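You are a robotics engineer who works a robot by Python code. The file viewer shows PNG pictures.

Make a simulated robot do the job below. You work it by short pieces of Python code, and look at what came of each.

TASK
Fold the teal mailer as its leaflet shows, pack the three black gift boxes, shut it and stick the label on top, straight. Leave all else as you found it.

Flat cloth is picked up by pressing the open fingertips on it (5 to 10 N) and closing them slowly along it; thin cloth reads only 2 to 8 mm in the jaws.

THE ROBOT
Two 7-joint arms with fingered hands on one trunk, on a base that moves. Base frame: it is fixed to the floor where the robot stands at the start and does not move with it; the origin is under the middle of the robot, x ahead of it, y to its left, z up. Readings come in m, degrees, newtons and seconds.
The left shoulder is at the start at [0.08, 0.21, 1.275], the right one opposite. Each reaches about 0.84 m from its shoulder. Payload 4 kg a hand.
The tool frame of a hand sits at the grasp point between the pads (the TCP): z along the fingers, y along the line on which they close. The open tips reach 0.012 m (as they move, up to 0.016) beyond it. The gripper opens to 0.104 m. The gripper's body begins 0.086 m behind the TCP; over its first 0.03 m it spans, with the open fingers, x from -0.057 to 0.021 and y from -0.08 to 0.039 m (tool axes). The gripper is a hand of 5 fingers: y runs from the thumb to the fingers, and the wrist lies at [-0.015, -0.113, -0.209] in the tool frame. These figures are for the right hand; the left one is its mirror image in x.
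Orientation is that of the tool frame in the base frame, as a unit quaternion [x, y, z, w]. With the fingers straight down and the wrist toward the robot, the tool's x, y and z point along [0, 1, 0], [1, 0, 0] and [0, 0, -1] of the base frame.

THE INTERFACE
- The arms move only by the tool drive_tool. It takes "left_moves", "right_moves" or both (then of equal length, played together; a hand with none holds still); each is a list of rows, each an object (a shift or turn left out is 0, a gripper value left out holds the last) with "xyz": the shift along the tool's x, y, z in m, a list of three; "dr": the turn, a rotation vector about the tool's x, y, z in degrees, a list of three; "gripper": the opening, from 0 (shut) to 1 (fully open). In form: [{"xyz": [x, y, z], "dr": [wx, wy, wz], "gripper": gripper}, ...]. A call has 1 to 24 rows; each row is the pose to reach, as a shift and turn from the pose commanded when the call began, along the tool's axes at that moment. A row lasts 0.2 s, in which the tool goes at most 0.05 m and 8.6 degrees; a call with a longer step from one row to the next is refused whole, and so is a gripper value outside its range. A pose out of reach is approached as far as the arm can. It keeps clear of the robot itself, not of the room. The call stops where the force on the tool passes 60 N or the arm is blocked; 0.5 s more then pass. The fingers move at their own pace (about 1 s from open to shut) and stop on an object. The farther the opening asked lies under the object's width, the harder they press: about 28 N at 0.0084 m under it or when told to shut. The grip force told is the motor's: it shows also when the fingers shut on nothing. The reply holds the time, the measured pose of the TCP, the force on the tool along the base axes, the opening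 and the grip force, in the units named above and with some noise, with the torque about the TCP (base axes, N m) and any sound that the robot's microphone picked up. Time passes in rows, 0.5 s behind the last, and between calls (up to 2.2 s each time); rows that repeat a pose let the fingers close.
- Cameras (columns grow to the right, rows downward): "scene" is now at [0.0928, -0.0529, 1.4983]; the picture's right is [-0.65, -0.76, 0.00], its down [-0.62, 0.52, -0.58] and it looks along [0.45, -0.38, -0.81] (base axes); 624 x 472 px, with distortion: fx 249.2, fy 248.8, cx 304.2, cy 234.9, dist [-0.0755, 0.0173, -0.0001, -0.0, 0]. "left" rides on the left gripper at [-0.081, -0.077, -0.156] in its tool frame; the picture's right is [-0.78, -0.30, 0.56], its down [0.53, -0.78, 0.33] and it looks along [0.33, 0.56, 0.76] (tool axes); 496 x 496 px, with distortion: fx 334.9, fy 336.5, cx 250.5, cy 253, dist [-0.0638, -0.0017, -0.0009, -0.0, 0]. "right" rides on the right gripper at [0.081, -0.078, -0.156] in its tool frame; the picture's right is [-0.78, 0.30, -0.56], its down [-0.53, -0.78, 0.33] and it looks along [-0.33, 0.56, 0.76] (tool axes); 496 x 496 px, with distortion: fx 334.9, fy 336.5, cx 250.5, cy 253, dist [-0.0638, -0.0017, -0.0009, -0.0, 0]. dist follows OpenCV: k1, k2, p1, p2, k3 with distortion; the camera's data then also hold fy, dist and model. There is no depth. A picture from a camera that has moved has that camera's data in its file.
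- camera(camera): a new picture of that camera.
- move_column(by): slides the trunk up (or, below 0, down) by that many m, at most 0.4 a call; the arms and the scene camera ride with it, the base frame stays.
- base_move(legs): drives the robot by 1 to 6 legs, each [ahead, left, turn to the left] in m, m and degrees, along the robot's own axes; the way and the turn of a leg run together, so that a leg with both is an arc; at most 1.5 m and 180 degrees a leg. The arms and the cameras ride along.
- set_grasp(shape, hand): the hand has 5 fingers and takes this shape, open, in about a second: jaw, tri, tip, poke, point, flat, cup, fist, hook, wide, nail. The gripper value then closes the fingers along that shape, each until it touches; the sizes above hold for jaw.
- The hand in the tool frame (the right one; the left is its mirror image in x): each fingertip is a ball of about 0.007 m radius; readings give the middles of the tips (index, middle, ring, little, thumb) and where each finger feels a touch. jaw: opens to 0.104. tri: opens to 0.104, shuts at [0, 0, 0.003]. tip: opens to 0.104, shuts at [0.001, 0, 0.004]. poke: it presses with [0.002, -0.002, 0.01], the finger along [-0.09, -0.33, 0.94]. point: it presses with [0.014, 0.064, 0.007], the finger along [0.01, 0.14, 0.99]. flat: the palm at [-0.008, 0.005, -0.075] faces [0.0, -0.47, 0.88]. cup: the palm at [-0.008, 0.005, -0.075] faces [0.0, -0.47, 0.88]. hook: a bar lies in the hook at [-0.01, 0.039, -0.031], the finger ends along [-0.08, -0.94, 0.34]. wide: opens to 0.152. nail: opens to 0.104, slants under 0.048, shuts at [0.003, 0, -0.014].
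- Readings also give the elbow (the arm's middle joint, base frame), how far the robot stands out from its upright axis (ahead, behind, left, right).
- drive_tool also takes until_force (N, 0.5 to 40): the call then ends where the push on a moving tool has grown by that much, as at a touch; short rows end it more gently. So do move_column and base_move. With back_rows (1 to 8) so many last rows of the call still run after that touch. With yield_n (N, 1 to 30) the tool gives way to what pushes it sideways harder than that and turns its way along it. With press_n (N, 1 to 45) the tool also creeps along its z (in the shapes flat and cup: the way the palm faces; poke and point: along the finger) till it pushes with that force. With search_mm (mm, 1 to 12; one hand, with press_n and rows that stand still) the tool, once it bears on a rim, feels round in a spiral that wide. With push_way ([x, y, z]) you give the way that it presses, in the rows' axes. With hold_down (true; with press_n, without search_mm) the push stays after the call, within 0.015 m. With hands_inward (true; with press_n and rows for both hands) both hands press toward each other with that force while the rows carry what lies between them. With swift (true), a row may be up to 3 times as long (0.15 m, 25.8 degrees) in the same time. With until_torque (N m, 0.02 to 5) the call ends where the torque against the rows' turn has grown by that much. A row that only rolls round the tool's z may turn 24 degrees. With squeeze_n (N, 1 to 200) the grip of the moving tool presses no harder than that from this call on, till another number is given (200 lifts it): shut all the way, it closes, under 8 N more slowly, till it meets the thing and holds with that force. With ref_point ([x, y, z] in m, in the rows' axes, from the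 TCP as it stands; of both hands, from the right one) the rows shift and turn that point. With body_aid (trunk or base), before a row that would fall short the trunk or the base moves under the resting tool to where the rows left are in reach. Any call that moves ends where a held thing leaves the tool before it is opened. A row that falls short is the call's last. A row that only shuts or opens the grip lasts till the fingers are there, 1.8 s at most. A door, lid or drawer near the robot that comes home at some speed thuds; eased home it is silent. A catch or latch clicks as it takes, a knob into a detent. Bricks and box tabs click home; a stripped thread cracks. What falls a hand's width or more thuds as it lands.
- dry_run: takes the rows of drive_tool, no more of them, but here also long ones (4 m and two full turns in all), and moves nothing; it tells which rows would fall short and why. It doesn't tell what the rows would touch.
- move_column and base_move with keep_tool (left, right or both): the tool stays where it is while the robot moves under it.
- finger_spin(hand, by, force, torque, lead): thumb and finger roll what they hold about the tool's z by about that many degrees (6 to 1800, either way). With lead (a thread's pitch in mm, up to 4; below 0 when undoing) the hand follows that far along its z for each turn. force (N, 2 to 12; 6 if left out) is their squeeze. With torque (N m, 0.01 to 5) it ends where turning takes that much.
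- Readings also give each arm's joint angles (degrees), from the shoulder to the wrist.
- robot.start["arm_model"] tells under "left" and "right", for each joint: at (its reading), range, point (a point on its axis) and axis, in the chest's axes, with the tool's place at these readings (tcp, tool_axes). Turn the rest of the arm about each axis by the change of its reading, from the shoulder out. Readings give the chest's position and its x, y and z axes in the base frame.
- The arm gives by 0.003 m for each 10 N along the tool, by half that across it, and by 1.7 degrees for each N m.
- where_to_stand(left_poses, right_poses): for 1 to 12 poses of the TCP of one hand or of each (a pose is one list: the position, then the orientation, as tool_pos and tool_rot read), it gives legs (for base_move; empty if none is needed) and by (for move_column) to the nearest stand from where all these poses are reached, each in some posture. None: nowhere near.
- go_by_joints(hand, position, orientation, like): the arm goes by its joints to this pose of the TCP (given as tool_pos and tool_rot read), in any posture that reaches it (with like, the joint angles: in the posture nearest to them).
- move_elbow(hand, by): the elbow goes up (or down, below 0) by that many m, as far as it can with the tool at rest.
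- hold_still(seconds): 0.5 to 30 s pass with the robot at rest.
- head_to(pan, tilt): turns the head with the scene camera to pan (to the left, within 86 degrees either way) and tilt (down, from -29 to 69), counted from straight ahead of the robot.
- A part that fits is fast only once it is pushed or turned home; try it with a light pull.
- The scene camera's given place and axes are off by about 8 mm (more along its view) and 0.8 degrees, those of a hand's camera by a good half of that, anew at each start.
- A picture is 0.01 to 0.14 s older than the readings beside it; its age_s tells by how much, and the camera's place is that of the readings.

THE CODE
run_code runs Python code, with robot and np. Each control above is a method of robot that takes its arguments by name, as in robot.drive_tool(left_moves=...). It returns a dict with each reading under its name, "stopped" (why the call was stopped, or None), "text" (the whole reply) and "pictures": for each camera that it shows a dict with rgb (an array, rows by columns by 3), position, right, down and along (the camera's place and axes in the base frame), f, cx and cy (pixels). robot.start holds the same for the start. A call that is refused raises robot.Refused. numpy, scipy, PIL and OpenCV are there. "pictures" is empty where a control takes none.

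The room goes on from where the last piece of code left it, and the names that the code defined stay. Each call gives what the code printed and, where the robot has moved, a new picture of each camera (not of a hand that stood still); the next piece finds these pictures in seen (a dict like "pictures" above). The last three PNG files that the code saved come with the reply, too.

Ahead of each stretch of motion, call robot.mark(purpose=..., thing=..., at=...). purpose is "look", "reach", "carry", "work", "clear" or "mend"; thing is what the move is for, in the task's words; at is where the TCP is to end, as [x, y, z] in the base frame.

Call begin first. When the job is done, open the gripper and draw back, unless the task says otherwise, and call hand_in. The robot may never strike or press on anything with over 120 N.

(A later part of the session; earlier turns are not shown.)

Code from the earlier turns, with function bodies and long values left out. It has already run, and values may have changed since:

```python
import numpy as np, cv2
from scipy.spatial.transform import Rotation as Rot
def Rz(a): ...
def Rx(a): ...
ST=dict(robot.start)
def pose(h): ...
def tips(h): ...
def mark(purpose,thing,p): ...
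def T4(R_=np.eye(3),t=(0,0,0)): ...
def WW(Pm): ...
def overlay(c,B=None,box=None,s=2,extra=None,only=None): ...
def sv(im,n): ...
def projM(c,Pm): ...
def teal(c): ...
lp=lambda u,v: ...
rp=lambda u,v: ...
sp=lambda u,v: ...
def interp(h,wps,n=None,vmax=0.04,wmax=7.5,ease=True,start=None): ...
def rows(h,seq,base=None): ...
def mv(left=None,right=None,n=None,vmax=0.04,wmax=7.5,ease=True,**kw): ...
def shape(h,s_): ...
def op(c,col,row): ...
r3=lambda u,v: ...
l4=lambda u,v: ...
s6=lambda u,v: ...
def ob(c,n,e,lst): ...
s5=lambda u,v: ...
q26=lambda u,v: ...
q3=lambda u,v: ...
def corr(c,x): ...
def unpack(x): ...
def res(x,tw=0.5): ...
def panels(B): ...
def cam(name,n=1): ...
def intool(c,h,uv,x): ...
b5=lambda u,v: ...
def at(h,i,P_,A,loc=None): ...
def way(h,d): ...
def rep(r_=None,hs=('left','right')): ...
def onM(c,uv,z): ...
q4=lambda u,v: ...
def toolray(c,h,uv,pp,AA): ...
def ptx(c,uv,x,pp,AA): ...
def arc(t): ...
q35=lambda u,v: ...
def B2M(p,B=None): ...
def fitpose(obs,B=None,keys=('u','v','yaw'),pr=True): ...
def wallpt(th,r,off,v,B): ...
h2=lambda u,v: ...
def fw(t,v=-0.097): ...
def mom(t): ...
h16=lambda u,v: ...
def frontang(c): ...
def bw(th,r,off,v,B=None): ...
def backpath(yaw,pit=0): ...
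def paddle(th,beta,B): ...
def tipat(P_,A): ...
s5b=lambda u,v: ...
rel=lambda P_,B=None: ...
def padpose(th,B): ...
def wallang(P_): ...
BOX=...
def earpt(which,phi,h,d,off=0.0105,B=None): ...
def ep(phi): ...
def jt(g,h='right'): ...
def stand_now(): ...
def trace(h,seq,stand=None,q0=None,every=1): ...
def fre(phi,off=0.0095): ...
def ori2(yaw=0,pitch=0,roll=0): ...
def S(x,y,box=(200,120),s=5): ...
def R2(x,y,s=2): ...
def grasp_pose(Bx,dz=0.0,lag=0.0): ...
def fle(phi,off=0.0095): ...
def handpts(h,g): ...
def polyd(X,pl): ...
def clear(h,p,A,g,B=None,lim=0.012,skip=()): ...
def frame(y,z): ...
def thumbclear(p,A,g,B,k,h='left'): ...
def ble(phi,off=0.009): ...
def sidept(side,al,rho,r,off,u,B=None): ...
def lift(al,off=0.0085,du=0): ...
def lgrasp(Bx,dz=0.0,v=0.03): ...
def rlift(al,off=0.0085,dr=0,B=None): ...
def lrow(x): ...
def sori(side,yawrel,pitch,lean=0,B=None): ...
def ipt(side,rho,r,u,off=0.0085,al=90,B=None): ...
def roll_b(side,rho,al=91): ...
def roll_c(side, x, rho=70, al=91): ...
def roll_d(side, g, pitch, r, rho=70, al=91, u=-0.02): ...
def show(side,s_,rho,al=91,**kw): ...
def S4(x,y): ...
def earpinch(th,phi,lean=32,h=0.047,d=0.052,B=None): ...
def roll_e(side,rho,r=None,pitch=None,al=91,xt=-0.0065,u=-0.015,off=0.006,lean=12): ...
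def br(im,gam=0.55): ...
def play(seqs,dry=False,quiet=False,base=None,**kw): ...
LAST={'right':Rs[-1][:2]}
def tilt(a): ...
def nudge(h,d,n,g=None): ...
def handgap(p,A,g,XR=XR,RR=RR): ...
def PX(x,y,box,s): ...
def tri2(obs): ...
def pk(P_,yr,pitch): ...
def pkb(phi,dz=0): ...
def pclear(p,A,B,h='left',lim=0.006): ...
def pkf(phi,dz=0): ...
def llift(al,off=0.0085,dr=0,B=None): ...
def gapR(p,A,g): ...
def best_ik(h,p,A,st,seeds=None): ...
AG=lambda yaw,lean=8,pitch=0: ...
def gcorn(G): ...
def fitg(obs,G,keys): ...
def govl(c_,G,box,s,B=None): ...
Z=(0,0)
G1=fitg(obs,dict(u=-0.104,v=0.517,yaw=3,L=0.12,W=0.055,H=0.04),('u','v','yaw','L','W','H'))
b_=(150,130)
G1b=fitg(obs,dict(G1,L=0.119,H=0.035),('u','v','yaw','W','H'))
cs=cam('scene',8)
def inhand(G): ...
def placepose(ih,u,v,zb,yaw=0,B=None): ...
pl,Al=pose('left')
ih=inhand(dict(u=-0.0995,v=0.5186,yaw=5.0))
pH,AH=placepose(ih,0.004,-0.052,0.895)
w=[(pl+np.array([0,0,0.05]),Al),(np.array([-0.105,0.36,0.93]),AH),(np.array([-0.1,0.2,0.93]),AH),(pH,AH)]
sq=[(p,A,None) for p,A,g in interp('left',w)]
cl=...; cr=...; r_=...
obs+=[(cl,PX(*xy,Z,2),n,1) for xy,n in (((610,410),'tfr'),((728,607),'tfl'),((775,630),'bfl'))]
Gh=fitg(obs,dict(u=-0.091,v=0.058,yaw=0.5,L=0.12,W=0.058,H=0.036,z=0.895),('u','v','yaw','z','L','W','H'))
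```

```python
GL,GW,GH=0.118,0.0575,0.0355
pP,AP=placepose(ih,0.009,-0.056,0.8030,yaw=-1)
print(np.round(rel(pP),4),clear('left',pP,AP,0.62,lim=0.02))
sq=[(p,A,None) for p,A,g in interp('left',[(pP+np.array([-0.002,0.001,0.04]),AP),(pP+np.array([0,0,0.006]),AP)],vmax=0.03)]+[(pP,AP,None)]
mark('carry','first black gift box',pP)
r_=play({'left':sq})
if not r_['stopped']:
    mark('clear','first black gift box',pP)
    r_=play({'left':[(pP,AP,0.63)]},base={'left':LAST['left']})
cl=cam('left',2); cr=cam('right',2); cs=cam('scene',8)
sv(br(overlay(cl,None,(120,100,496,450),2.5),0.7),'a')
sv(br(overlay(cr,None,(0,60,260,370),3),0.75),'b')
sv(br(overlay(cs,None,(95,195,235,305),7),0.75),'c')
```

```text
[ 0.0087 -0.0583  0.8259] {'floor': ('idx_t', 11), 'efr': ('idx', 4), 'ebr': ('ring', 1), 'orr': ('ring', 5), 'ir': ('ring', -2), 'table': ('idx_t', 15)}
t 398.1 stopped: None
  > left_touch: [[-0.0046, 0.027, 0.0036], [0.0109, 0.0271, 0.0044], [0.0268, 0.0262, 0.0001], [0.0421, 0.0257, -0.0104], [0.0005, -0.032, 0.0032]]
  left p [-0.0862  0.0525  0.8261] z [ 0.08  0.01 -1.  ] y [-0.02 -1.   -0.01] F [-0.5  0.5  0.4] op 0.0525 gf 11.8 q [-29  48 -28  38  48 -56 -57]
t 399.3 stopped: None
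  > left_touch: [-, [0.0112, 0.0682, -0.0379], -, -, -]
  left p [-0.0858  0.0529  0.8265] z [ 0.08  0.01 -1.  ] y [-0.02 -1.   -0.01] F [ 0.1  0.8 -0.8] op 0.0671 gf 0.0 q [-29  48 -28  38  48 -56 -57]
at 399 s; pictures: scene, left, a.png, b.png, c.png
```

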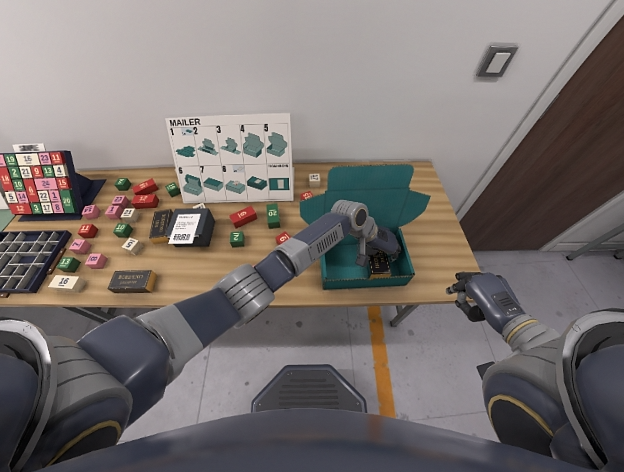

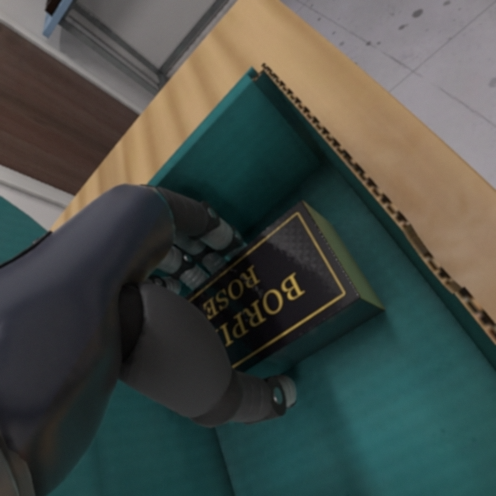

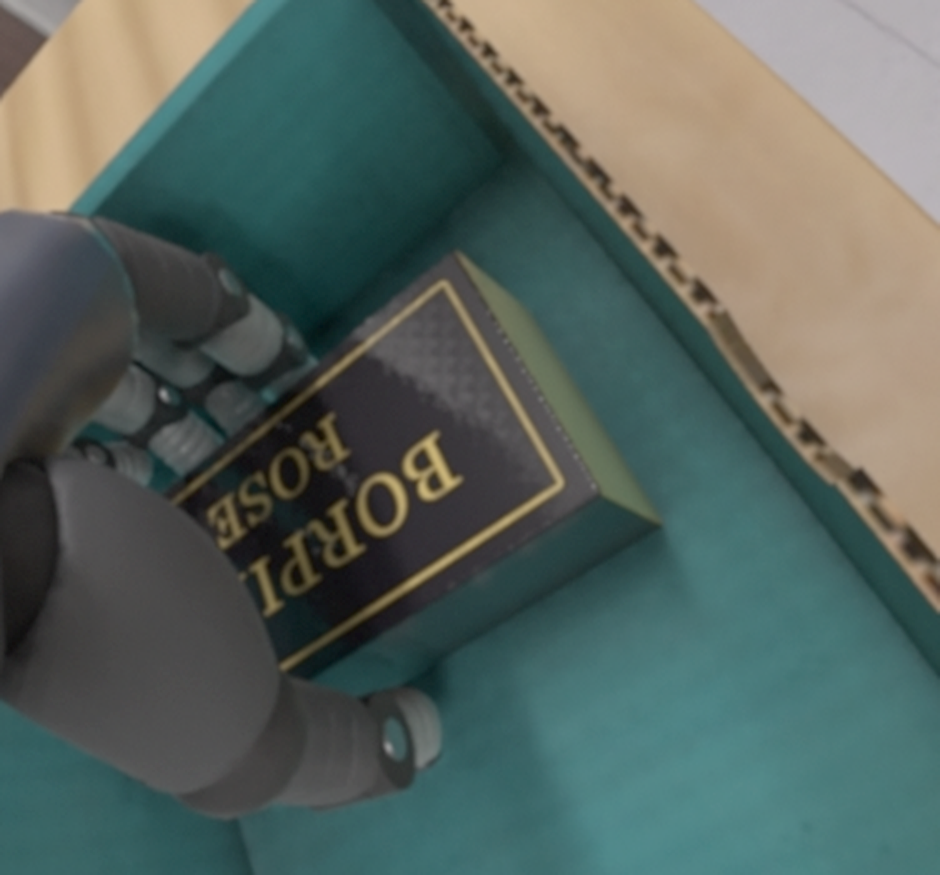

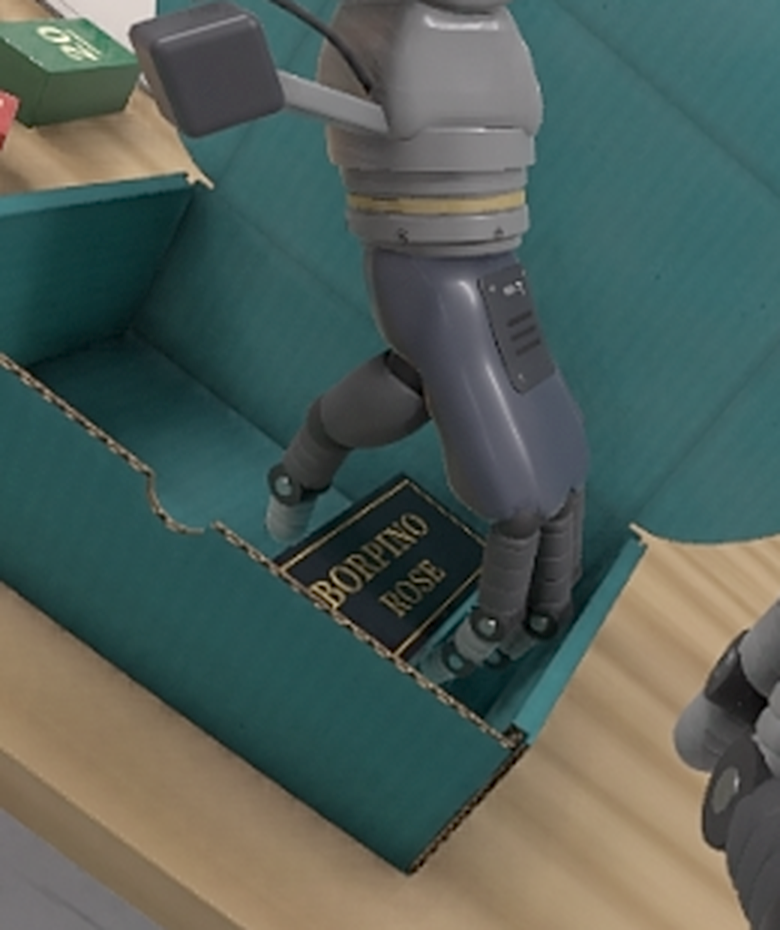

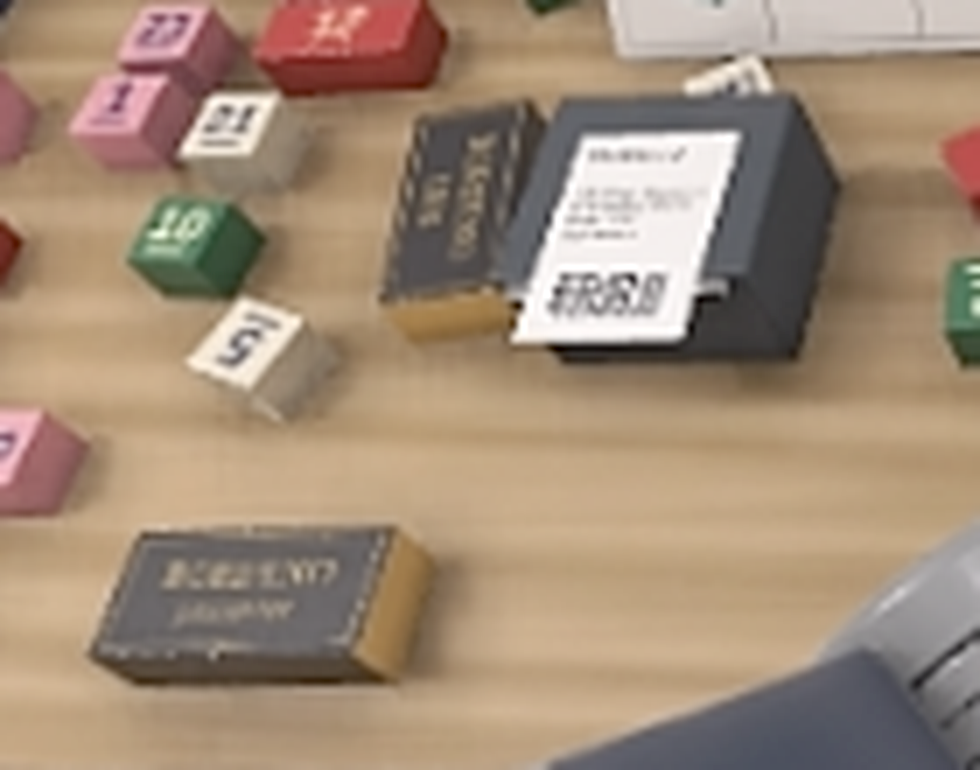

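```python
obs=[(cr,PX(*xy,(0,60),3),n,i) for xy,n,i in (((412,866),'orr',0),((513,745),'front',7),((637,530),'back',3),((200,180),'back',2),((130,332),'il',2))]
obs+=[(cl,np.array((265,66.)),'front',7)]
Bn=fitpose(obs); BOX.update(Bn)
b_=(120,100)
obs=[(cl,PX(*xy,b_,2.5),n,1) for xy,n in (((456,250),'tfr'),((598,490),'tfl'),((662,523),'bfl'))]+[(cr,PX(403,474,(0,60),3),'tbl',1)]
G1p=fitg(obs,dict(u=-0.086,v=0.05,yaw=0,L=GL,W=GW,H=GH,z=0.803),('u','v','yaw'))
print('G1 rel',np.round(rel((G1p['u'],G1p['v'],0)),4),G1p['yaw']-BOX['yaw'])
b_=(95,195)
obs=[(cs,PX(*xy,b_,7),n,1) for xy,n in (((140,532),'tbl'),((398,527),'tbr'),((352,650),'tfr'),((90,657),'tfl'),((392,682),'bfr'),((436,560),'bbr'),((130,684),'bfl'))]
# gift 2 lies along v: in my naming yaw=-90 turns f->left, r->front
nm={'tbl':'tfl','tbr':'tbl','tfr':'tbr','tfl':'tfr','bfr':'bbr','bbr':'bbl','bfl':'bfr'}
G2=fitg([(c_,uv,nm[n],w_) for c_,uv,n,w_ in obs],dict(u=-0.15,v=0.8,yaw=-90,L=GL,W=GW,H=GH),('u','v','yaw','L','W','H'))
obs=[(cs,PX(*xy,b_,7),n,1) for xy,n in (((418,110),'tbl'),((530,100),'tbr'),((380,302),'tfl'),((412,345),'bfl'))]
G3=fitg(obs,dict(u=0.05,v=0.77,yaw=10,L=GL,W=GW,H=GH),('u','v','yaw'))
obs=[(cs,PX(*xy,b_,7),n,1) for xy,n in (((560,98),'tbl'),((795,92),'tbr'),((742,278),'tfr'),((497,280),'tfl'),((797,357),'bfr'),((555,362),'bfl'),((842,182),'bbr'))]
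DS=fitg(obs,dict(u=0.04,v=0.645,yaw=0,L=0.11,W=0.11,H=0.08),('u','v','yaw','L','W','H'))
print({k:np.round(v_,3) for k,v_ in gcorn(G3).items() if k[0]=='t'}); print({k:np.round(v_,3) for k,v_ in gcorn(DS).items() if k[0]=='t'})
```

```text
{'u': np.float64(-0.0933), 'v': np.float64(0.1007), 'yaw': np.float64(1.9453)} res [-0.   0.   1.  -2.6  2.3 -0.1  1.  -1.9 -0.9 -3.1  0.2 -0.7]
{'u': -0.0847, 'v': 0.0497, 'yaw': 0.0229} [ 0.2  1.4  0.1 -0.3  0.1 -0.4  3.2 -0.5]
G1 rel [ 0.0069 -0.0513  0.    ] -1.9224769884987
{'u': -0.1512, 'v': 0.7973, 'yaw': -89.0503, 'L': 0.1197, 'W': 0.0584, 'H': 0.0309} [-0.1 -0.1 -0.1  0.1  0.4  0.5 -0.4 -0.1  0.2 -0.1 -0.5 -0.2  0.5 -0.1]
{'u': 0.0567, 'v': 0.7666, 'yaw': 9.41} [ 0.1  0.5  0.1 -0.5 -0.5  0.2  0.3 -0.2]
{'u': 0.0364, 'v': 0.6501, 'yaw': -0.0879, 'L': 0.1067, 'W': 0.1167, 'H': 0.0686} [ 0.1 -0.   0.1  0.2  0.4 -0.1 -0.6  0.  -0.2  0.3  0.6 -0.2 -0.4 -0.2]
{'tfr': array([0.003, 0.729, 0.836]), 'tfl': array([-0.006,  0.785,  0.836]), 'tbr': array([0.12 , 0.748, 0.836]), 'tbl': array([0.11 , 0.805, 0.836])}
{'tfr': array([-0.017,  0.592,  0.869]), 'tfl': array([-0.017,  0.708,  0.869]), 'tbr': array([0.09 , 0.592, 0.869]), 'tbl': array([0.09 , 0.708, 0.869])}
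at 399 s; pictures: none, as the robot has not moved
```

```python
pl,Al=pose('left')
A2=AG(G2['yaw']+180,4)
hov=np.array([G2['u']-0.002,G2['v'],0.885])
w=[(pl+np.array([0,0.002,0.075]),Al,0.63),(np.array([-0.125,0.22,0.94]),AG(18),0.66),(np.array([-0.16,0.6,0.935]),AG(70),0.75),(hov,A2,0.78)]
sq=[(p,A,(None if i<4 else max(g,0.68))) for i,(p,A,g) in enumerate(interp('left',w,vmax=0.045))]
for s_ in sq[:8]: print(np.round(s_[0],3),clear('left',s_[0],s_[1],0.7,lim=0.015))
r_=play({'left':sq},dry=True)
if 'every row' in r_['text']:
    mark('reach','second black gift box',hov)
    r_=play({'left':sq})
    cl=cam('left',3); cr=cam('right',3)
    sv(br(govl(cl,G2,None,2),0.7),'a')
    sv(br(govl(cr,G1p,(0,60,260,370),3,None),0.75),'b')
```

```text
[-0.086  0.053  0.854] {'efr': ('idx', 12), 'ebr': ('ring', 8), 'orr': ('ring', 11), 'ir': ('ring', 5)}
[-0.086  0.054  0.894] {}
[-0.088  0.063  0.911] {}
[-0.096  0.094  0.924] {}
[-0.108  0.14   0.933] {}
[-0.119  0.189  0.939] {}
[-0.127  0.231  0.94 ] {}
[-0.132  0.27   0.94 ] {}
DRY 22 every row is in reach
Traceback (most recent call last):
  File "code202", line 10, in <module>
    r_=play({'left':sq})
  File "code131", line 9, in play
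    r_=upd(robot.drive_tool(**{h+'_moves':rows(h,s_[i:i+sz],base[h]) for h,s_ in seqs.items()},**kw))
           ~~~~~~~~~~~~~~~~^^^^^^^^^^^^^^^^^^^^^^^^^^^^^^^^^^^^^^^^^^^^^^^^^^^^^^^^^^^^^^^^^^^^^^^^^
Refused: row 6 steps farther than a row can; nothing moved
at 399 s; pictures: scene
```

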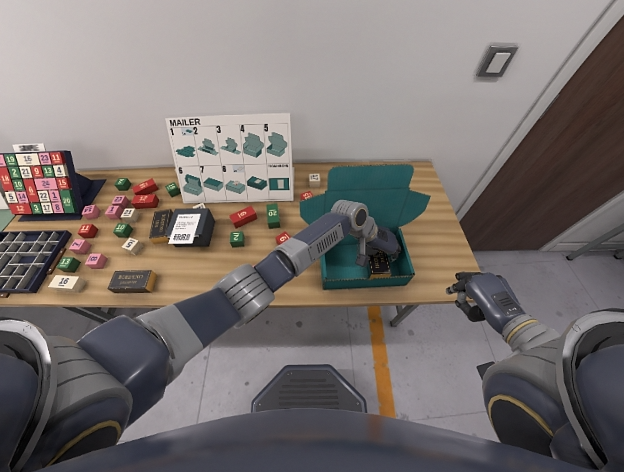

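```python
def path(h,w,start=None,vmax=0.044,wmax=7.8,g=None):
    n=interp(h,w,'need',vmax,wmax,True,start)
    while True:
        s_=interp(h,w,n,vmax,wmax,True,start); pr_=[pose(h) if start is None else start]+s_
        if all(np.linalg.norm(a[0]-b[0])<0.048 and np.degrees(Rot.from_matrix(a[1].T@b[1]).magnitude())<8.3 for a,b in zip(pr_,pr_[1:])): break
        n+=1
    return s_ if g is None else [(p,A,g(i,gg)) for i,(p,A,gg) in enumerate(s_)]
NOG=lambda i,g:None
sq=path('left',w,g=lambda i,g:(None if i<4 else max(g,0.68)))
mark('reach','second black gift box',hov)
r_=play({'left':sq})
cl=cam('left',3); cr=cam('right',3)
sv(br(govl(cl,G2,None,2),0.7),'a')
sv(br(govl(cr,G1p,(0,60,260,370),3,None),0.75),'b')
```

```text
t 405.2 stopped: None
  left p [-0.1474  0.7979  0.8838] z [-0.01  0.06 -1.  ] y [ 1.    0.01 -0.  ] F [ 0.1 -0.2  0.3] op 0.0807 gf 0.1 q [ 50  24   8  83  25 -83 -56]
at 405 s; pictures: scene, left, a.png, b.png
```

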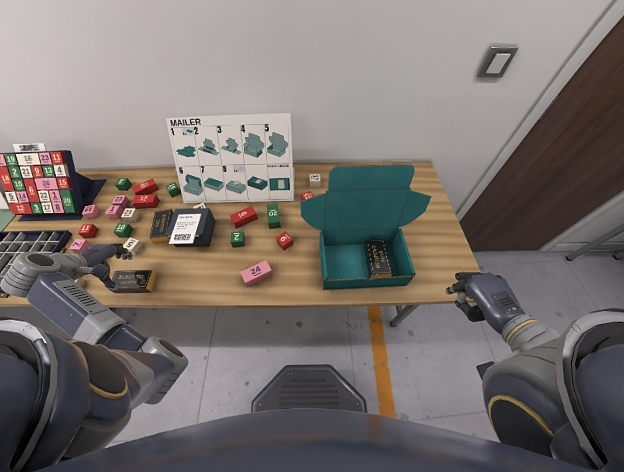

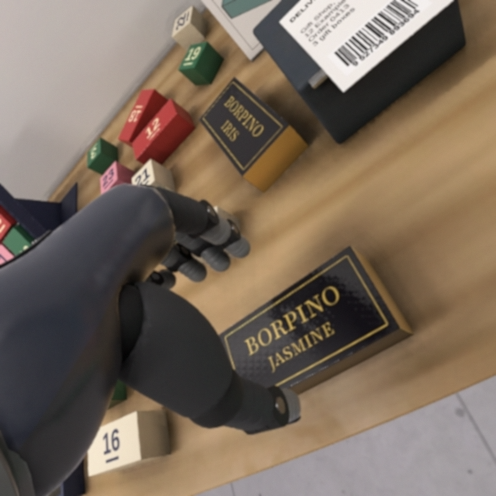

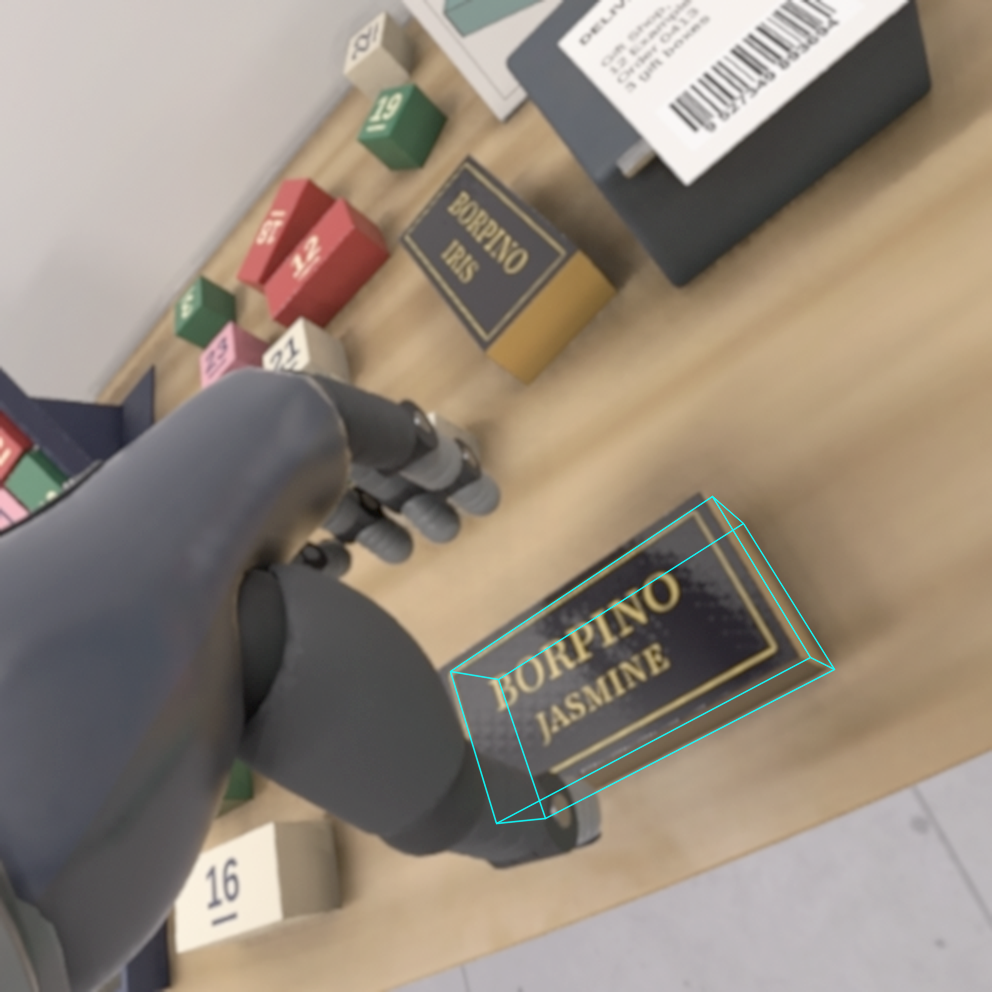

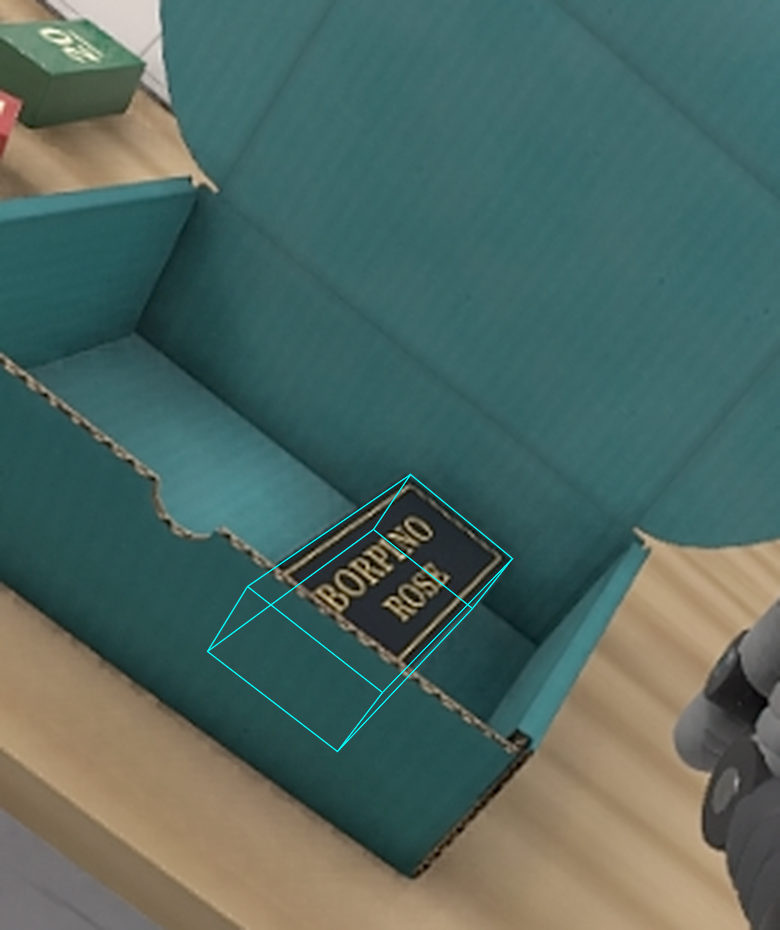

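```python
clG2=cl
G2=fitg([(cl,PX(*xy,Z,2),n,1) for xy,n in (((700,492),'tfr'),((800,658),'tfl'),((826,665),'bfl'),((440,668),'tbr'))],dict(u=-0.15,v=0.8,yaw=91,L=0.12,W=0.058,H=0.036),('u','v','yaw','L','W'))
G3h=fitg([(cl,PX(*xy,Z,2),n,1) for xy,n in (((468,156),'tbr'),((400,240),'tbl'),((486,352),'tfl'),((580,250),'tfr'),((527,383),'bfl'),((615,292),'bfr'))],G3,('u','v','yaw','L','W','H'))
DSh=fitg([(cl,PX(*xy,Z,2),n,1) for xy,n in (((508,65),'tbl'),((598,187),'tfl'),((680,287),'bfl'),((932,90),'bfr'))],DS,('u','v','yaw','L','W','H'))
A2=AG(G2['yaw'],4)
pg=np.array([G2['u']+0.002,G2['v']-0.002,0.8318])
sq=[(p,A,0.73) for p,A,g in path('left',[(pg+np.array([0,0,0.02]),A2,0.73),(pg,A2,0.73)],vmax=0.03)]
mark('reach','second black gift box',pg)
r_=play({'left':sq},quiet=True); print(r_['stopped'])
if not r_['stopped']:
    r_=play({'left':[(pg,A2,0.45)]},base={'left':LAST['left']},squeeze_n=12)
pl,Al=pose('left')
print([np.round(pl+Al@np.array(t),4) for t in ST['left_touch'] if t is not None])
cl=cam('left',2); sv(br(govl(cl,G2,(150,130,450,430),3.2),0.7),'a')
```

```text
{'u': -0.1504, 'v': 0.7986, 'yaw': 91.0272, 'L': 0.1186, 'W': 0.0586} [-0.   0.1 -0.6 -1.4  0.8  2.  -0.  -0. ]
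{'u': 0.0627, 'v': 0.7718, 'yaw': 10.3743, 'L': 0.1193, 'W': 0.0587, 'H': 0.0326} [ 0.4 -0.3 -0.3  0.1  0.3  0.1 -0.7  0.3  0.4  0.2 -0.1 -0.5]
{'u': 0.0399, 'v': 0.6501, 'yaw': -0.137, 'L': 0.1083, 'W': 0.1184, 'H': 0.0691} [ 0.1 -0.1  0.7 -0.5 -1.   1.1 -0.1 -0.1]
None
t 407.6 stopped: None
  > left_touch: [[-0.0059, 0.0279, 0.004], [0.0104, 0.0284, 0.0044], [0.0278, 0.0284, 0.001], -, [-0.0004, -0.031, 0.0033]]
  left p [-0.1495  0.796   0.8312] z [-0.01  0.07 -1.  ] y [ 1.    0.02 -0.01] F [ 0.  -0.5  0.2] op 0.0533 gf 12.1 q [ 49  20   9  77  26 -74 -60]
[array([-0.1215,  0.791 ,  0.8266]), array([-0.1214,  0.8072,  0.8274]), array([-0.1217,  0.8244,  0.832 ]), array([-0.1805,  0.7951,  0.8281])]
at 408 s; pictures: scene, left, a.png
```

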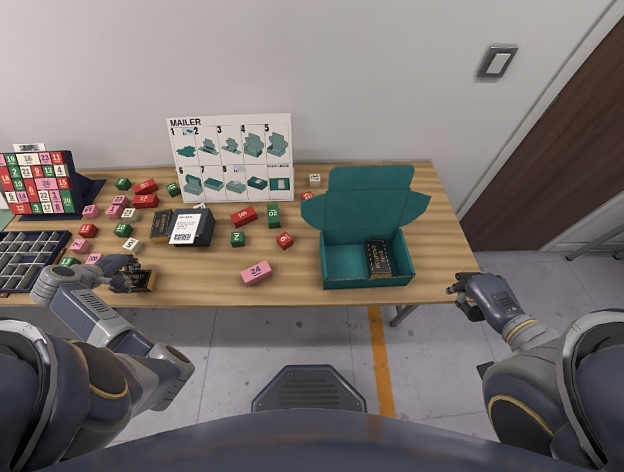

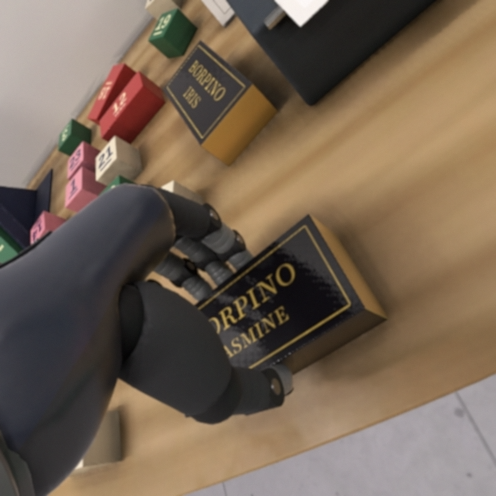

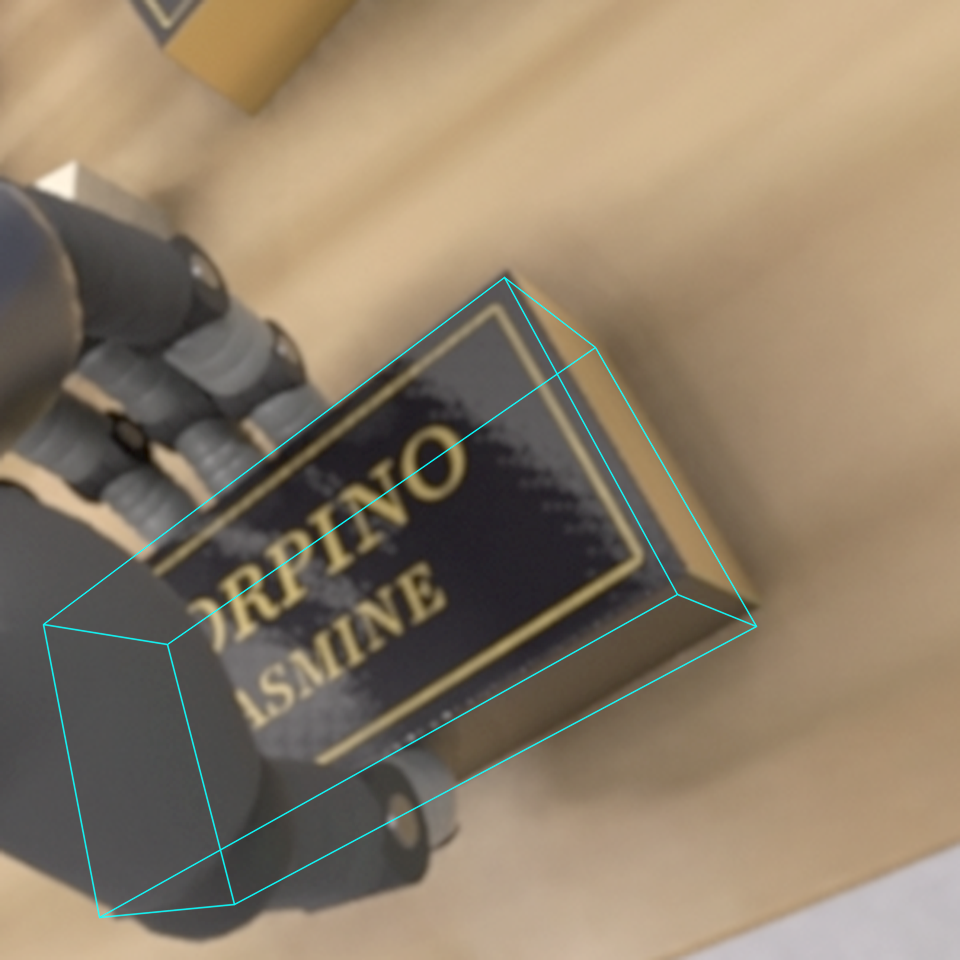

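```python
obs=[(cr,PX(*xy,(0,60),3),n,i) for xy,n,i in (((415,870),'orr',0),((517,748),'front',7),((641,534),'back',3),((204,184),'back',2),((135,334),'il',2))]
Bn=fitpose(obs); BOX.update(Bn)
G1p=fitg([(cr,PX(*xy,(0,60),3),n,1) for xy,n in (((409,475),'tbl'),((513,558),'tbr'))],dict(G1p,L=0.119,W=0.058,H=0.035),('u','v'))
print('G1 rel',np.round(rel((G1p['u'],G1p['v'],0)),4))
ih=inhand(dict(u=-0.151,v=0.7976,yaw=90.6))
def tiltpose(ih,u,vr,zl,tilt,yaw=0):
    """vr: v of the gift's lower right edge, zl: height of its lower left edge"""
    Rg=Rz(BOX['yaw']+yaw)@Rx(-tilt); t=np.radians(tilt)
    c_=B2M((u,vr+0.029*np.cos(t),zl+0.029*np.sin(t)))
    A=Rg@ih[1].T; return c_-A@ih[0],A
pl,Al=pose('left')
pH,AH=tiltpose(ih,0.005,-0.013,0.890,8); pD,AD=tiltpose(ih,0.007,-0.014,0.8085,14)
print(np.round(AD[:,1],2),np.round(AD[:,2],2))
w=[(pl+np.array([0,0,0.05]),Al),(np.array([-0.15,0.6,0.935]),AG(70)),(np.array([-0.11,0.26,0.935]),AG(12,4,4)),(pH,AH)]
sq=path('left',w,g=NOG)
r_=play({'left':sq},dry=True)
if 'every row' in r_['text']:
    mark('carry','second black gift box',pH)
    r_=play({'left':sq})
    cl=cam('left',3); cr=cam('right',3)
    sv(br(overlay(cl,BOX,None,2,only=('floor','front','back','ir','il')),0.7),'a')
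    sv(br(overlay(cr,BOX,(0,60,260,370),3,only=('front','back','ir','il')),0.75),'b')
```

```text
{'u': np.float64(-0.093), 'v': np.float64(0.098), 'yaw': np.float64(1.8351)} res [-0.3  1.1  0.5 -0.7  1.7  0.6  0.8 -1.4 -1.6 -2.1]
{'u': -0.0848, 'v': 0.0496} [ 0.2 -0.1 -0.2  0.1]
G1 rel [ 0.0067 -0.0486  0.    ]
[ 0.04 -0.97  0.24] [ 0.08 -0.23 -0.97]
DRY 21 every row is in reach
t 413.0 stopped: None
  > left_touch: [[-0.0055, 0.0282, 0.0036], [0.0106, 0.0276, 0.0039], [0.0274, 0.028, -0.0004], -, [0.0, -0.0311, 0.0026]]
  left p [-0.0923  0.1162  0.9237] z [ 0.09 -0.13 -0.99] y [ 0.04 -0.99  0.13] F [-0.2 -0.4  0.3] op 0.0521 gf 11.0 q [-13  37 -29  72  47 -71 -49]
at 413 s; pictures: scene, left, a.png, b.png
```

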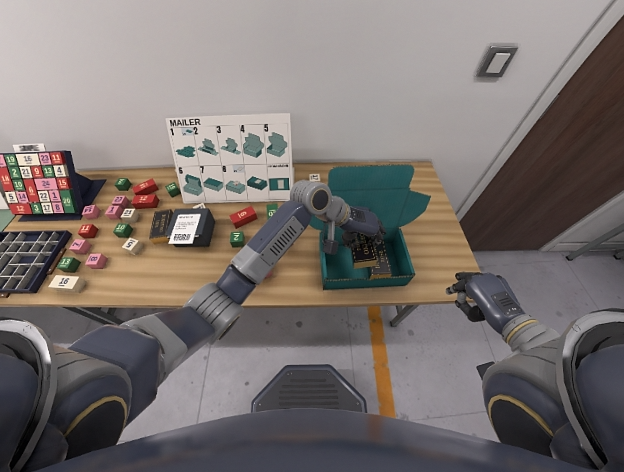

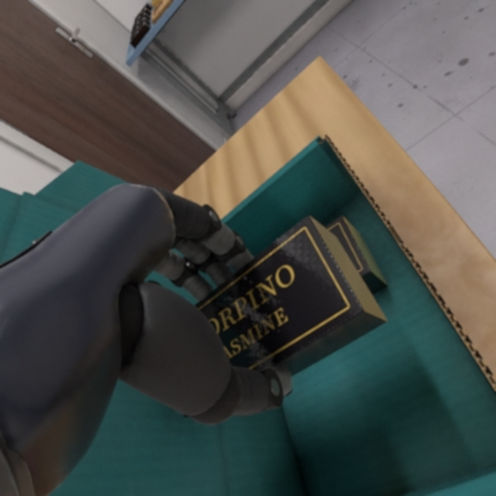

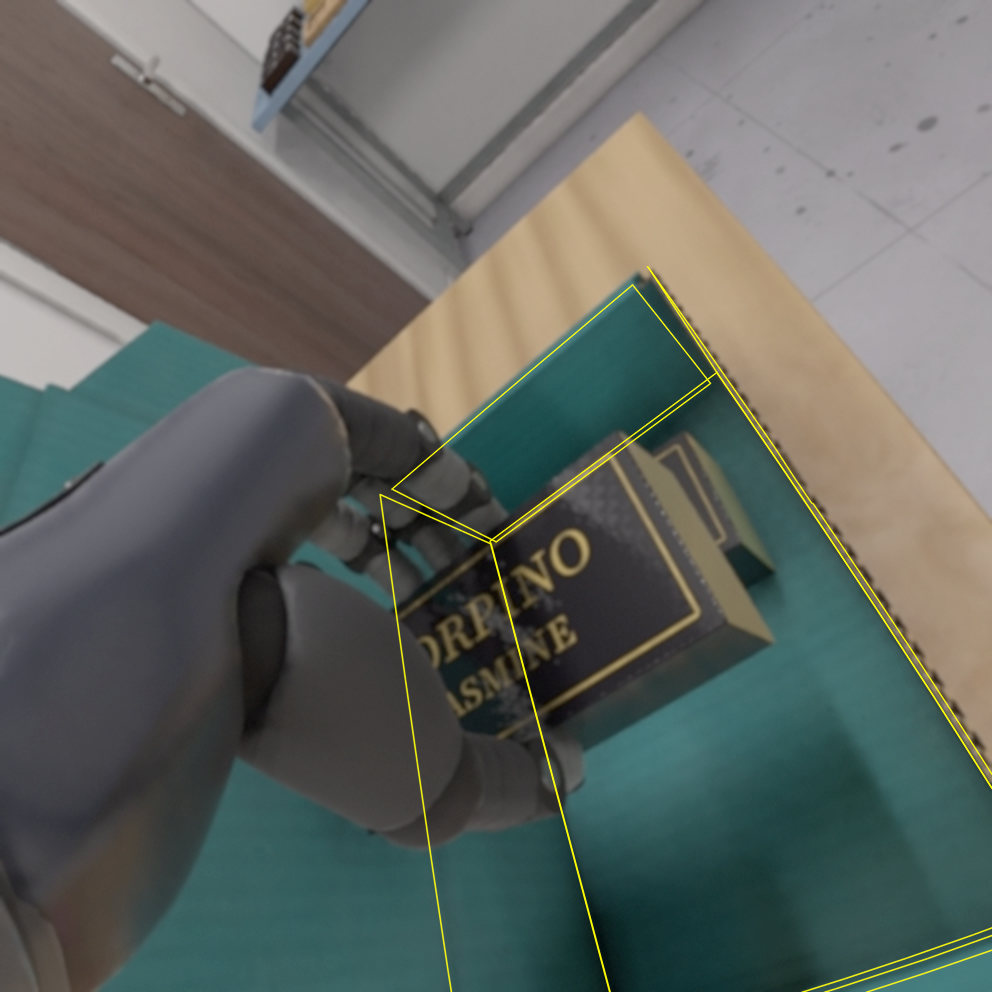

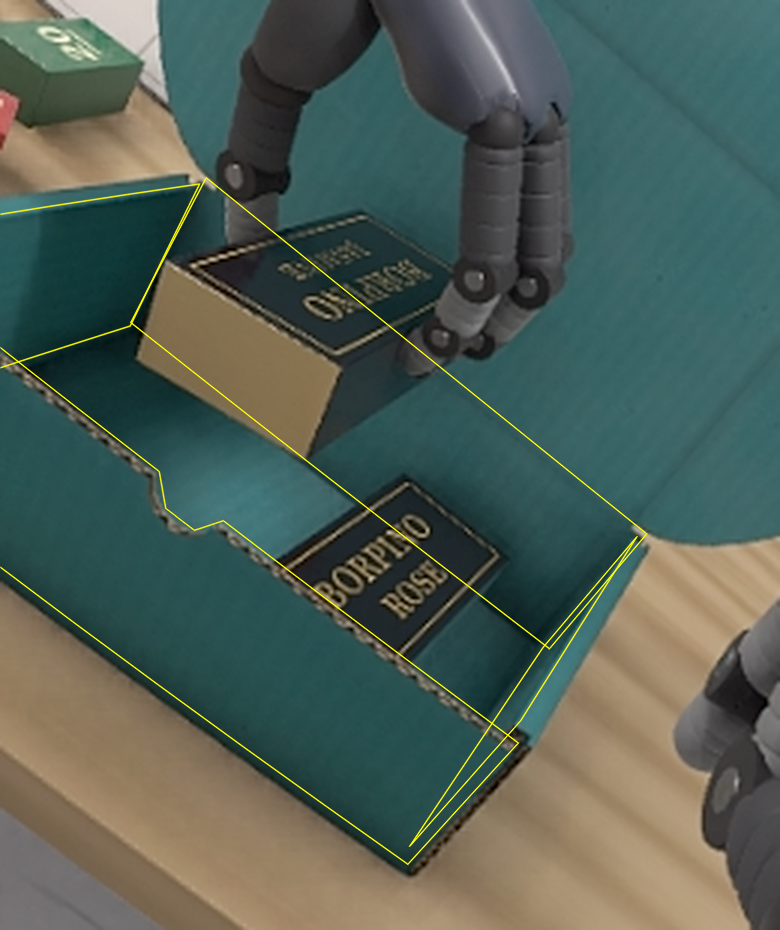

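```python
Gt=fitg([(cl,PX(*xy,Z,2),n,1) for xy,n in (((688,432),'tfr'),((742,545),'tfl'),((777,570),'bfl'))],G1p,('u','v','yaw'))
vl=rel((Gt['u'],Gt['v'],0))[1]+0.029; print('G1 left side',round(vl,4),'u',round(rel((Gt['u'],Gt['v'],0))[0],4))
ve=max(vl,-0.0196)+0.007
sq=path('left',[tiltpose(ih,0.006,ve+0.002,0.845,12),tiltpose(ih,0.008,ve,0.8085,14)],vmax=0.03,g=NOG)
sq+=[tiltpose(ih,0.008,v_,0.8075,14)+(None,) for v_ in (ve-0.008,-0.030,-0.039,-0.0445)]+[tiltpose(ih,0.008,-0.0445,0.804,14)+(None,)]
mark('carry','second black gift box',sq[-1][0])
r_=play({'left':sq})
cl=cam('left',2); cr=cam('right',3)
sv(br(overlay(cl,BOX,(120,50,496,450),2.5,only=('floor','front','back','ir','il')),0.7),'a')
sv(br(overlay(cr,BOX,(0,60,260,370),3,only=('front','back','ir','il')),0.75),'b')
```

```text
{'u': -0.086, 'v': 0.0517, 'yaw': -1.4447} [-0.2 -0.3  0.1 -0.8  0.   2. ]
G1 left side -0.0175 u 0.0055
t 415.1 stopped: None
  > left_touch: [[-0.0059, 0.0273, 0.0034], [0.0108, 0.0277, 0.0042], [0.0269, 0.027, 0.0005], -, [-0.0004, -0.0315, 0.0033]]
  left p [-0.0865  0.0884  0.8421] z [ 0.07 -0.23 -0.97] y [ 0.04 -0.97  0.23] F [-1.2 -0.4 -1.1] op 0.0521 gf 11.8 q [-17  35 -27  56  57 -55 -64]
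at 415 s; pictures: scene, left, a.png, b.png
```

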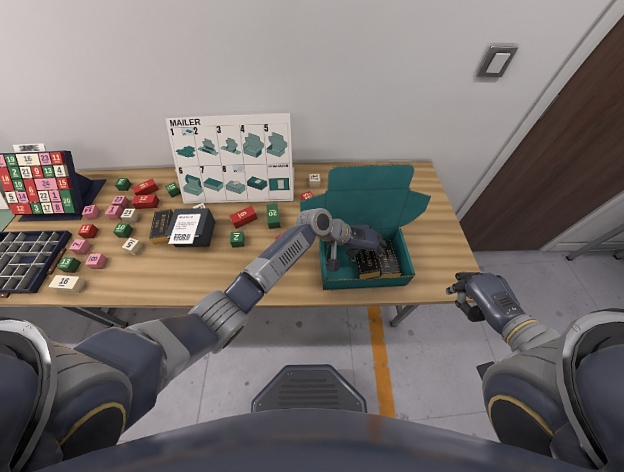

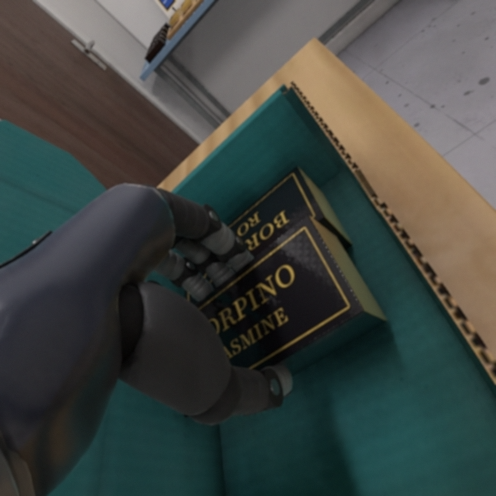

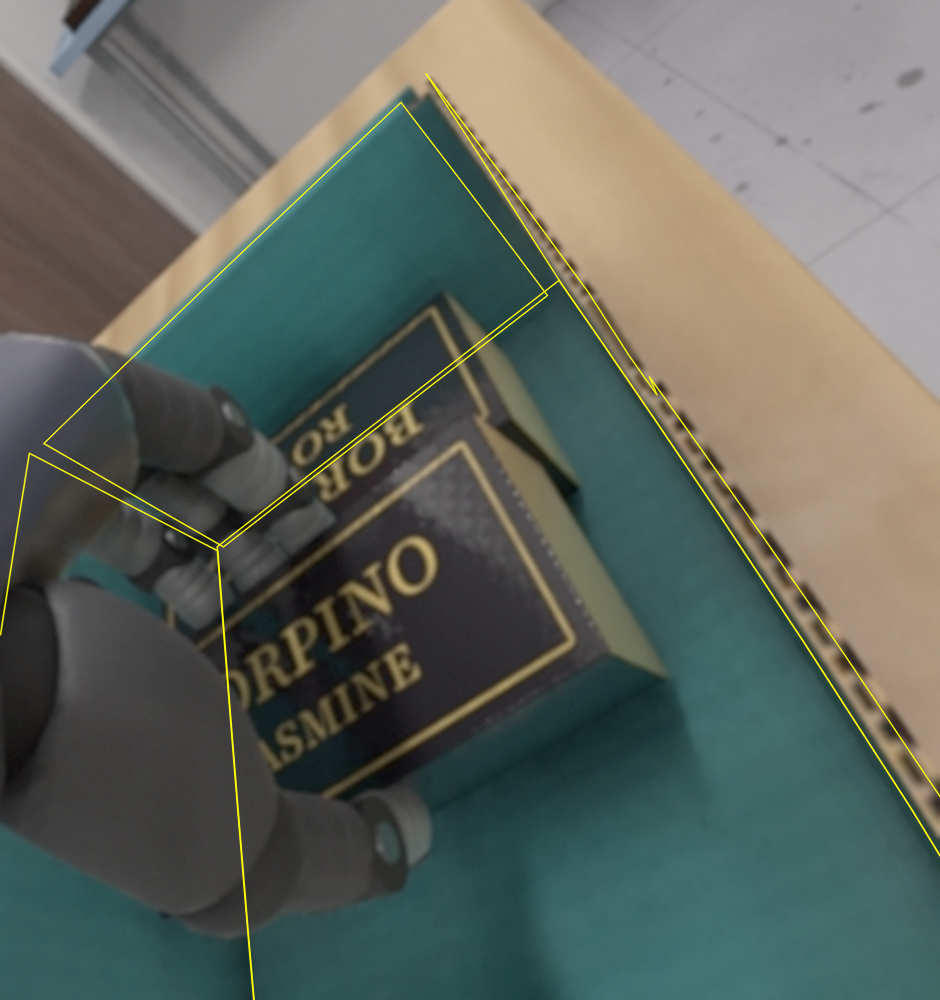

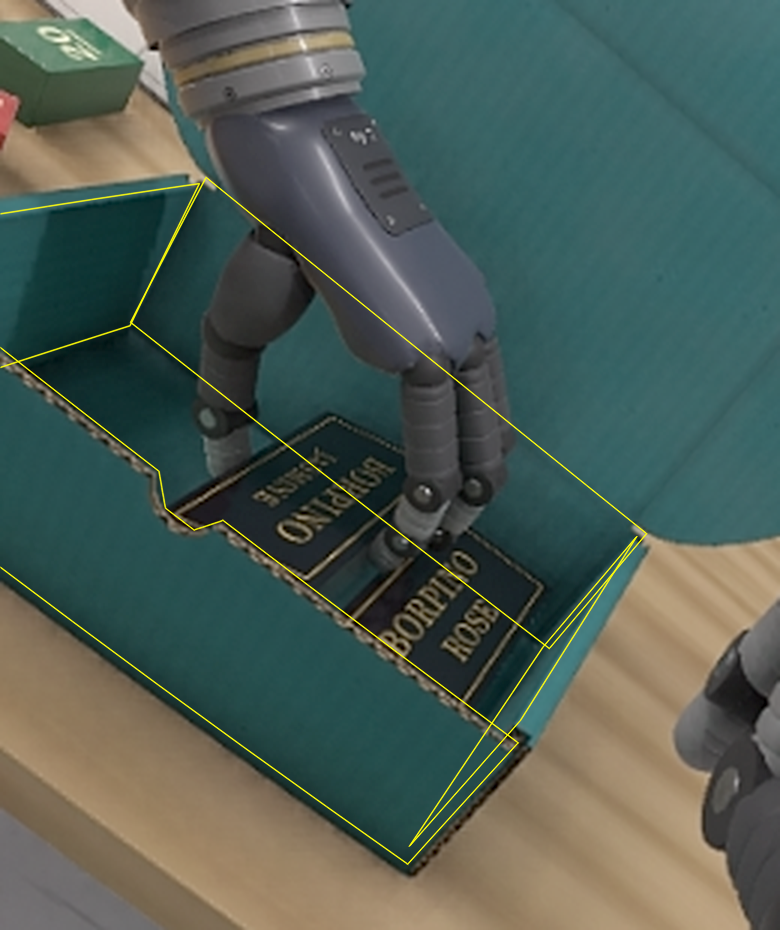

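```python
b_=(120,50)
G1p=fitg([(cl,PX(*xy,b_,2.5),n,1) for xy,n in (((445,292),'tfr'),((580,487),'bfl'))]+[(cr,PX(552,588,(0,60),3),'tbr',1)],G1p,('u','v','yaw'))
print({k:np.round(rel(v_),4) for k,v_ in gcorn(G1p).items() if k[0]=='t'})
mark('clear','second black gift box',LAST['left'][0])
r_=play({'left':[LAST['left']+(0.66,)]},base={'left':LAST['left']})
cl=cam('left',2); cr=cam('right',3)
sv(br(overlay(cl,None,(120,50,496,450),2.5),0.7),'a')
sv(br(overlay(cr,None,(0,60,260,370),3),0.75),'b')
```

```text
{'u': -0.0831, 'v': 0.024, 'yaw': 2.6272} [-0.6 -1.5  0.6  0.6  0.8 -0.8]
{'tfr': array([-0.0516, -0.1041,  0.838 ]), 'tfl': array([-0.0524, -0.0461,  0.838 ]), 'tbr': array([ 0.0674, -0.1025,  0.838 ]), 'tbl': array([ 0.0666, -0.0445,  0.838 ])}
t 416.3 stopped: None
  left p [-0.0865  0.0887  0.8422] z [ 0.08 -0.23 -0.97] y [ 0.04 -0.97  0.23] F [ 0.5 -0.8  0.2] op 0.0691 gf 0.0 q [-17  35 -27  56  57 -55 -64]
at 416 s; pictures: scene, left, a.png, b.png
```

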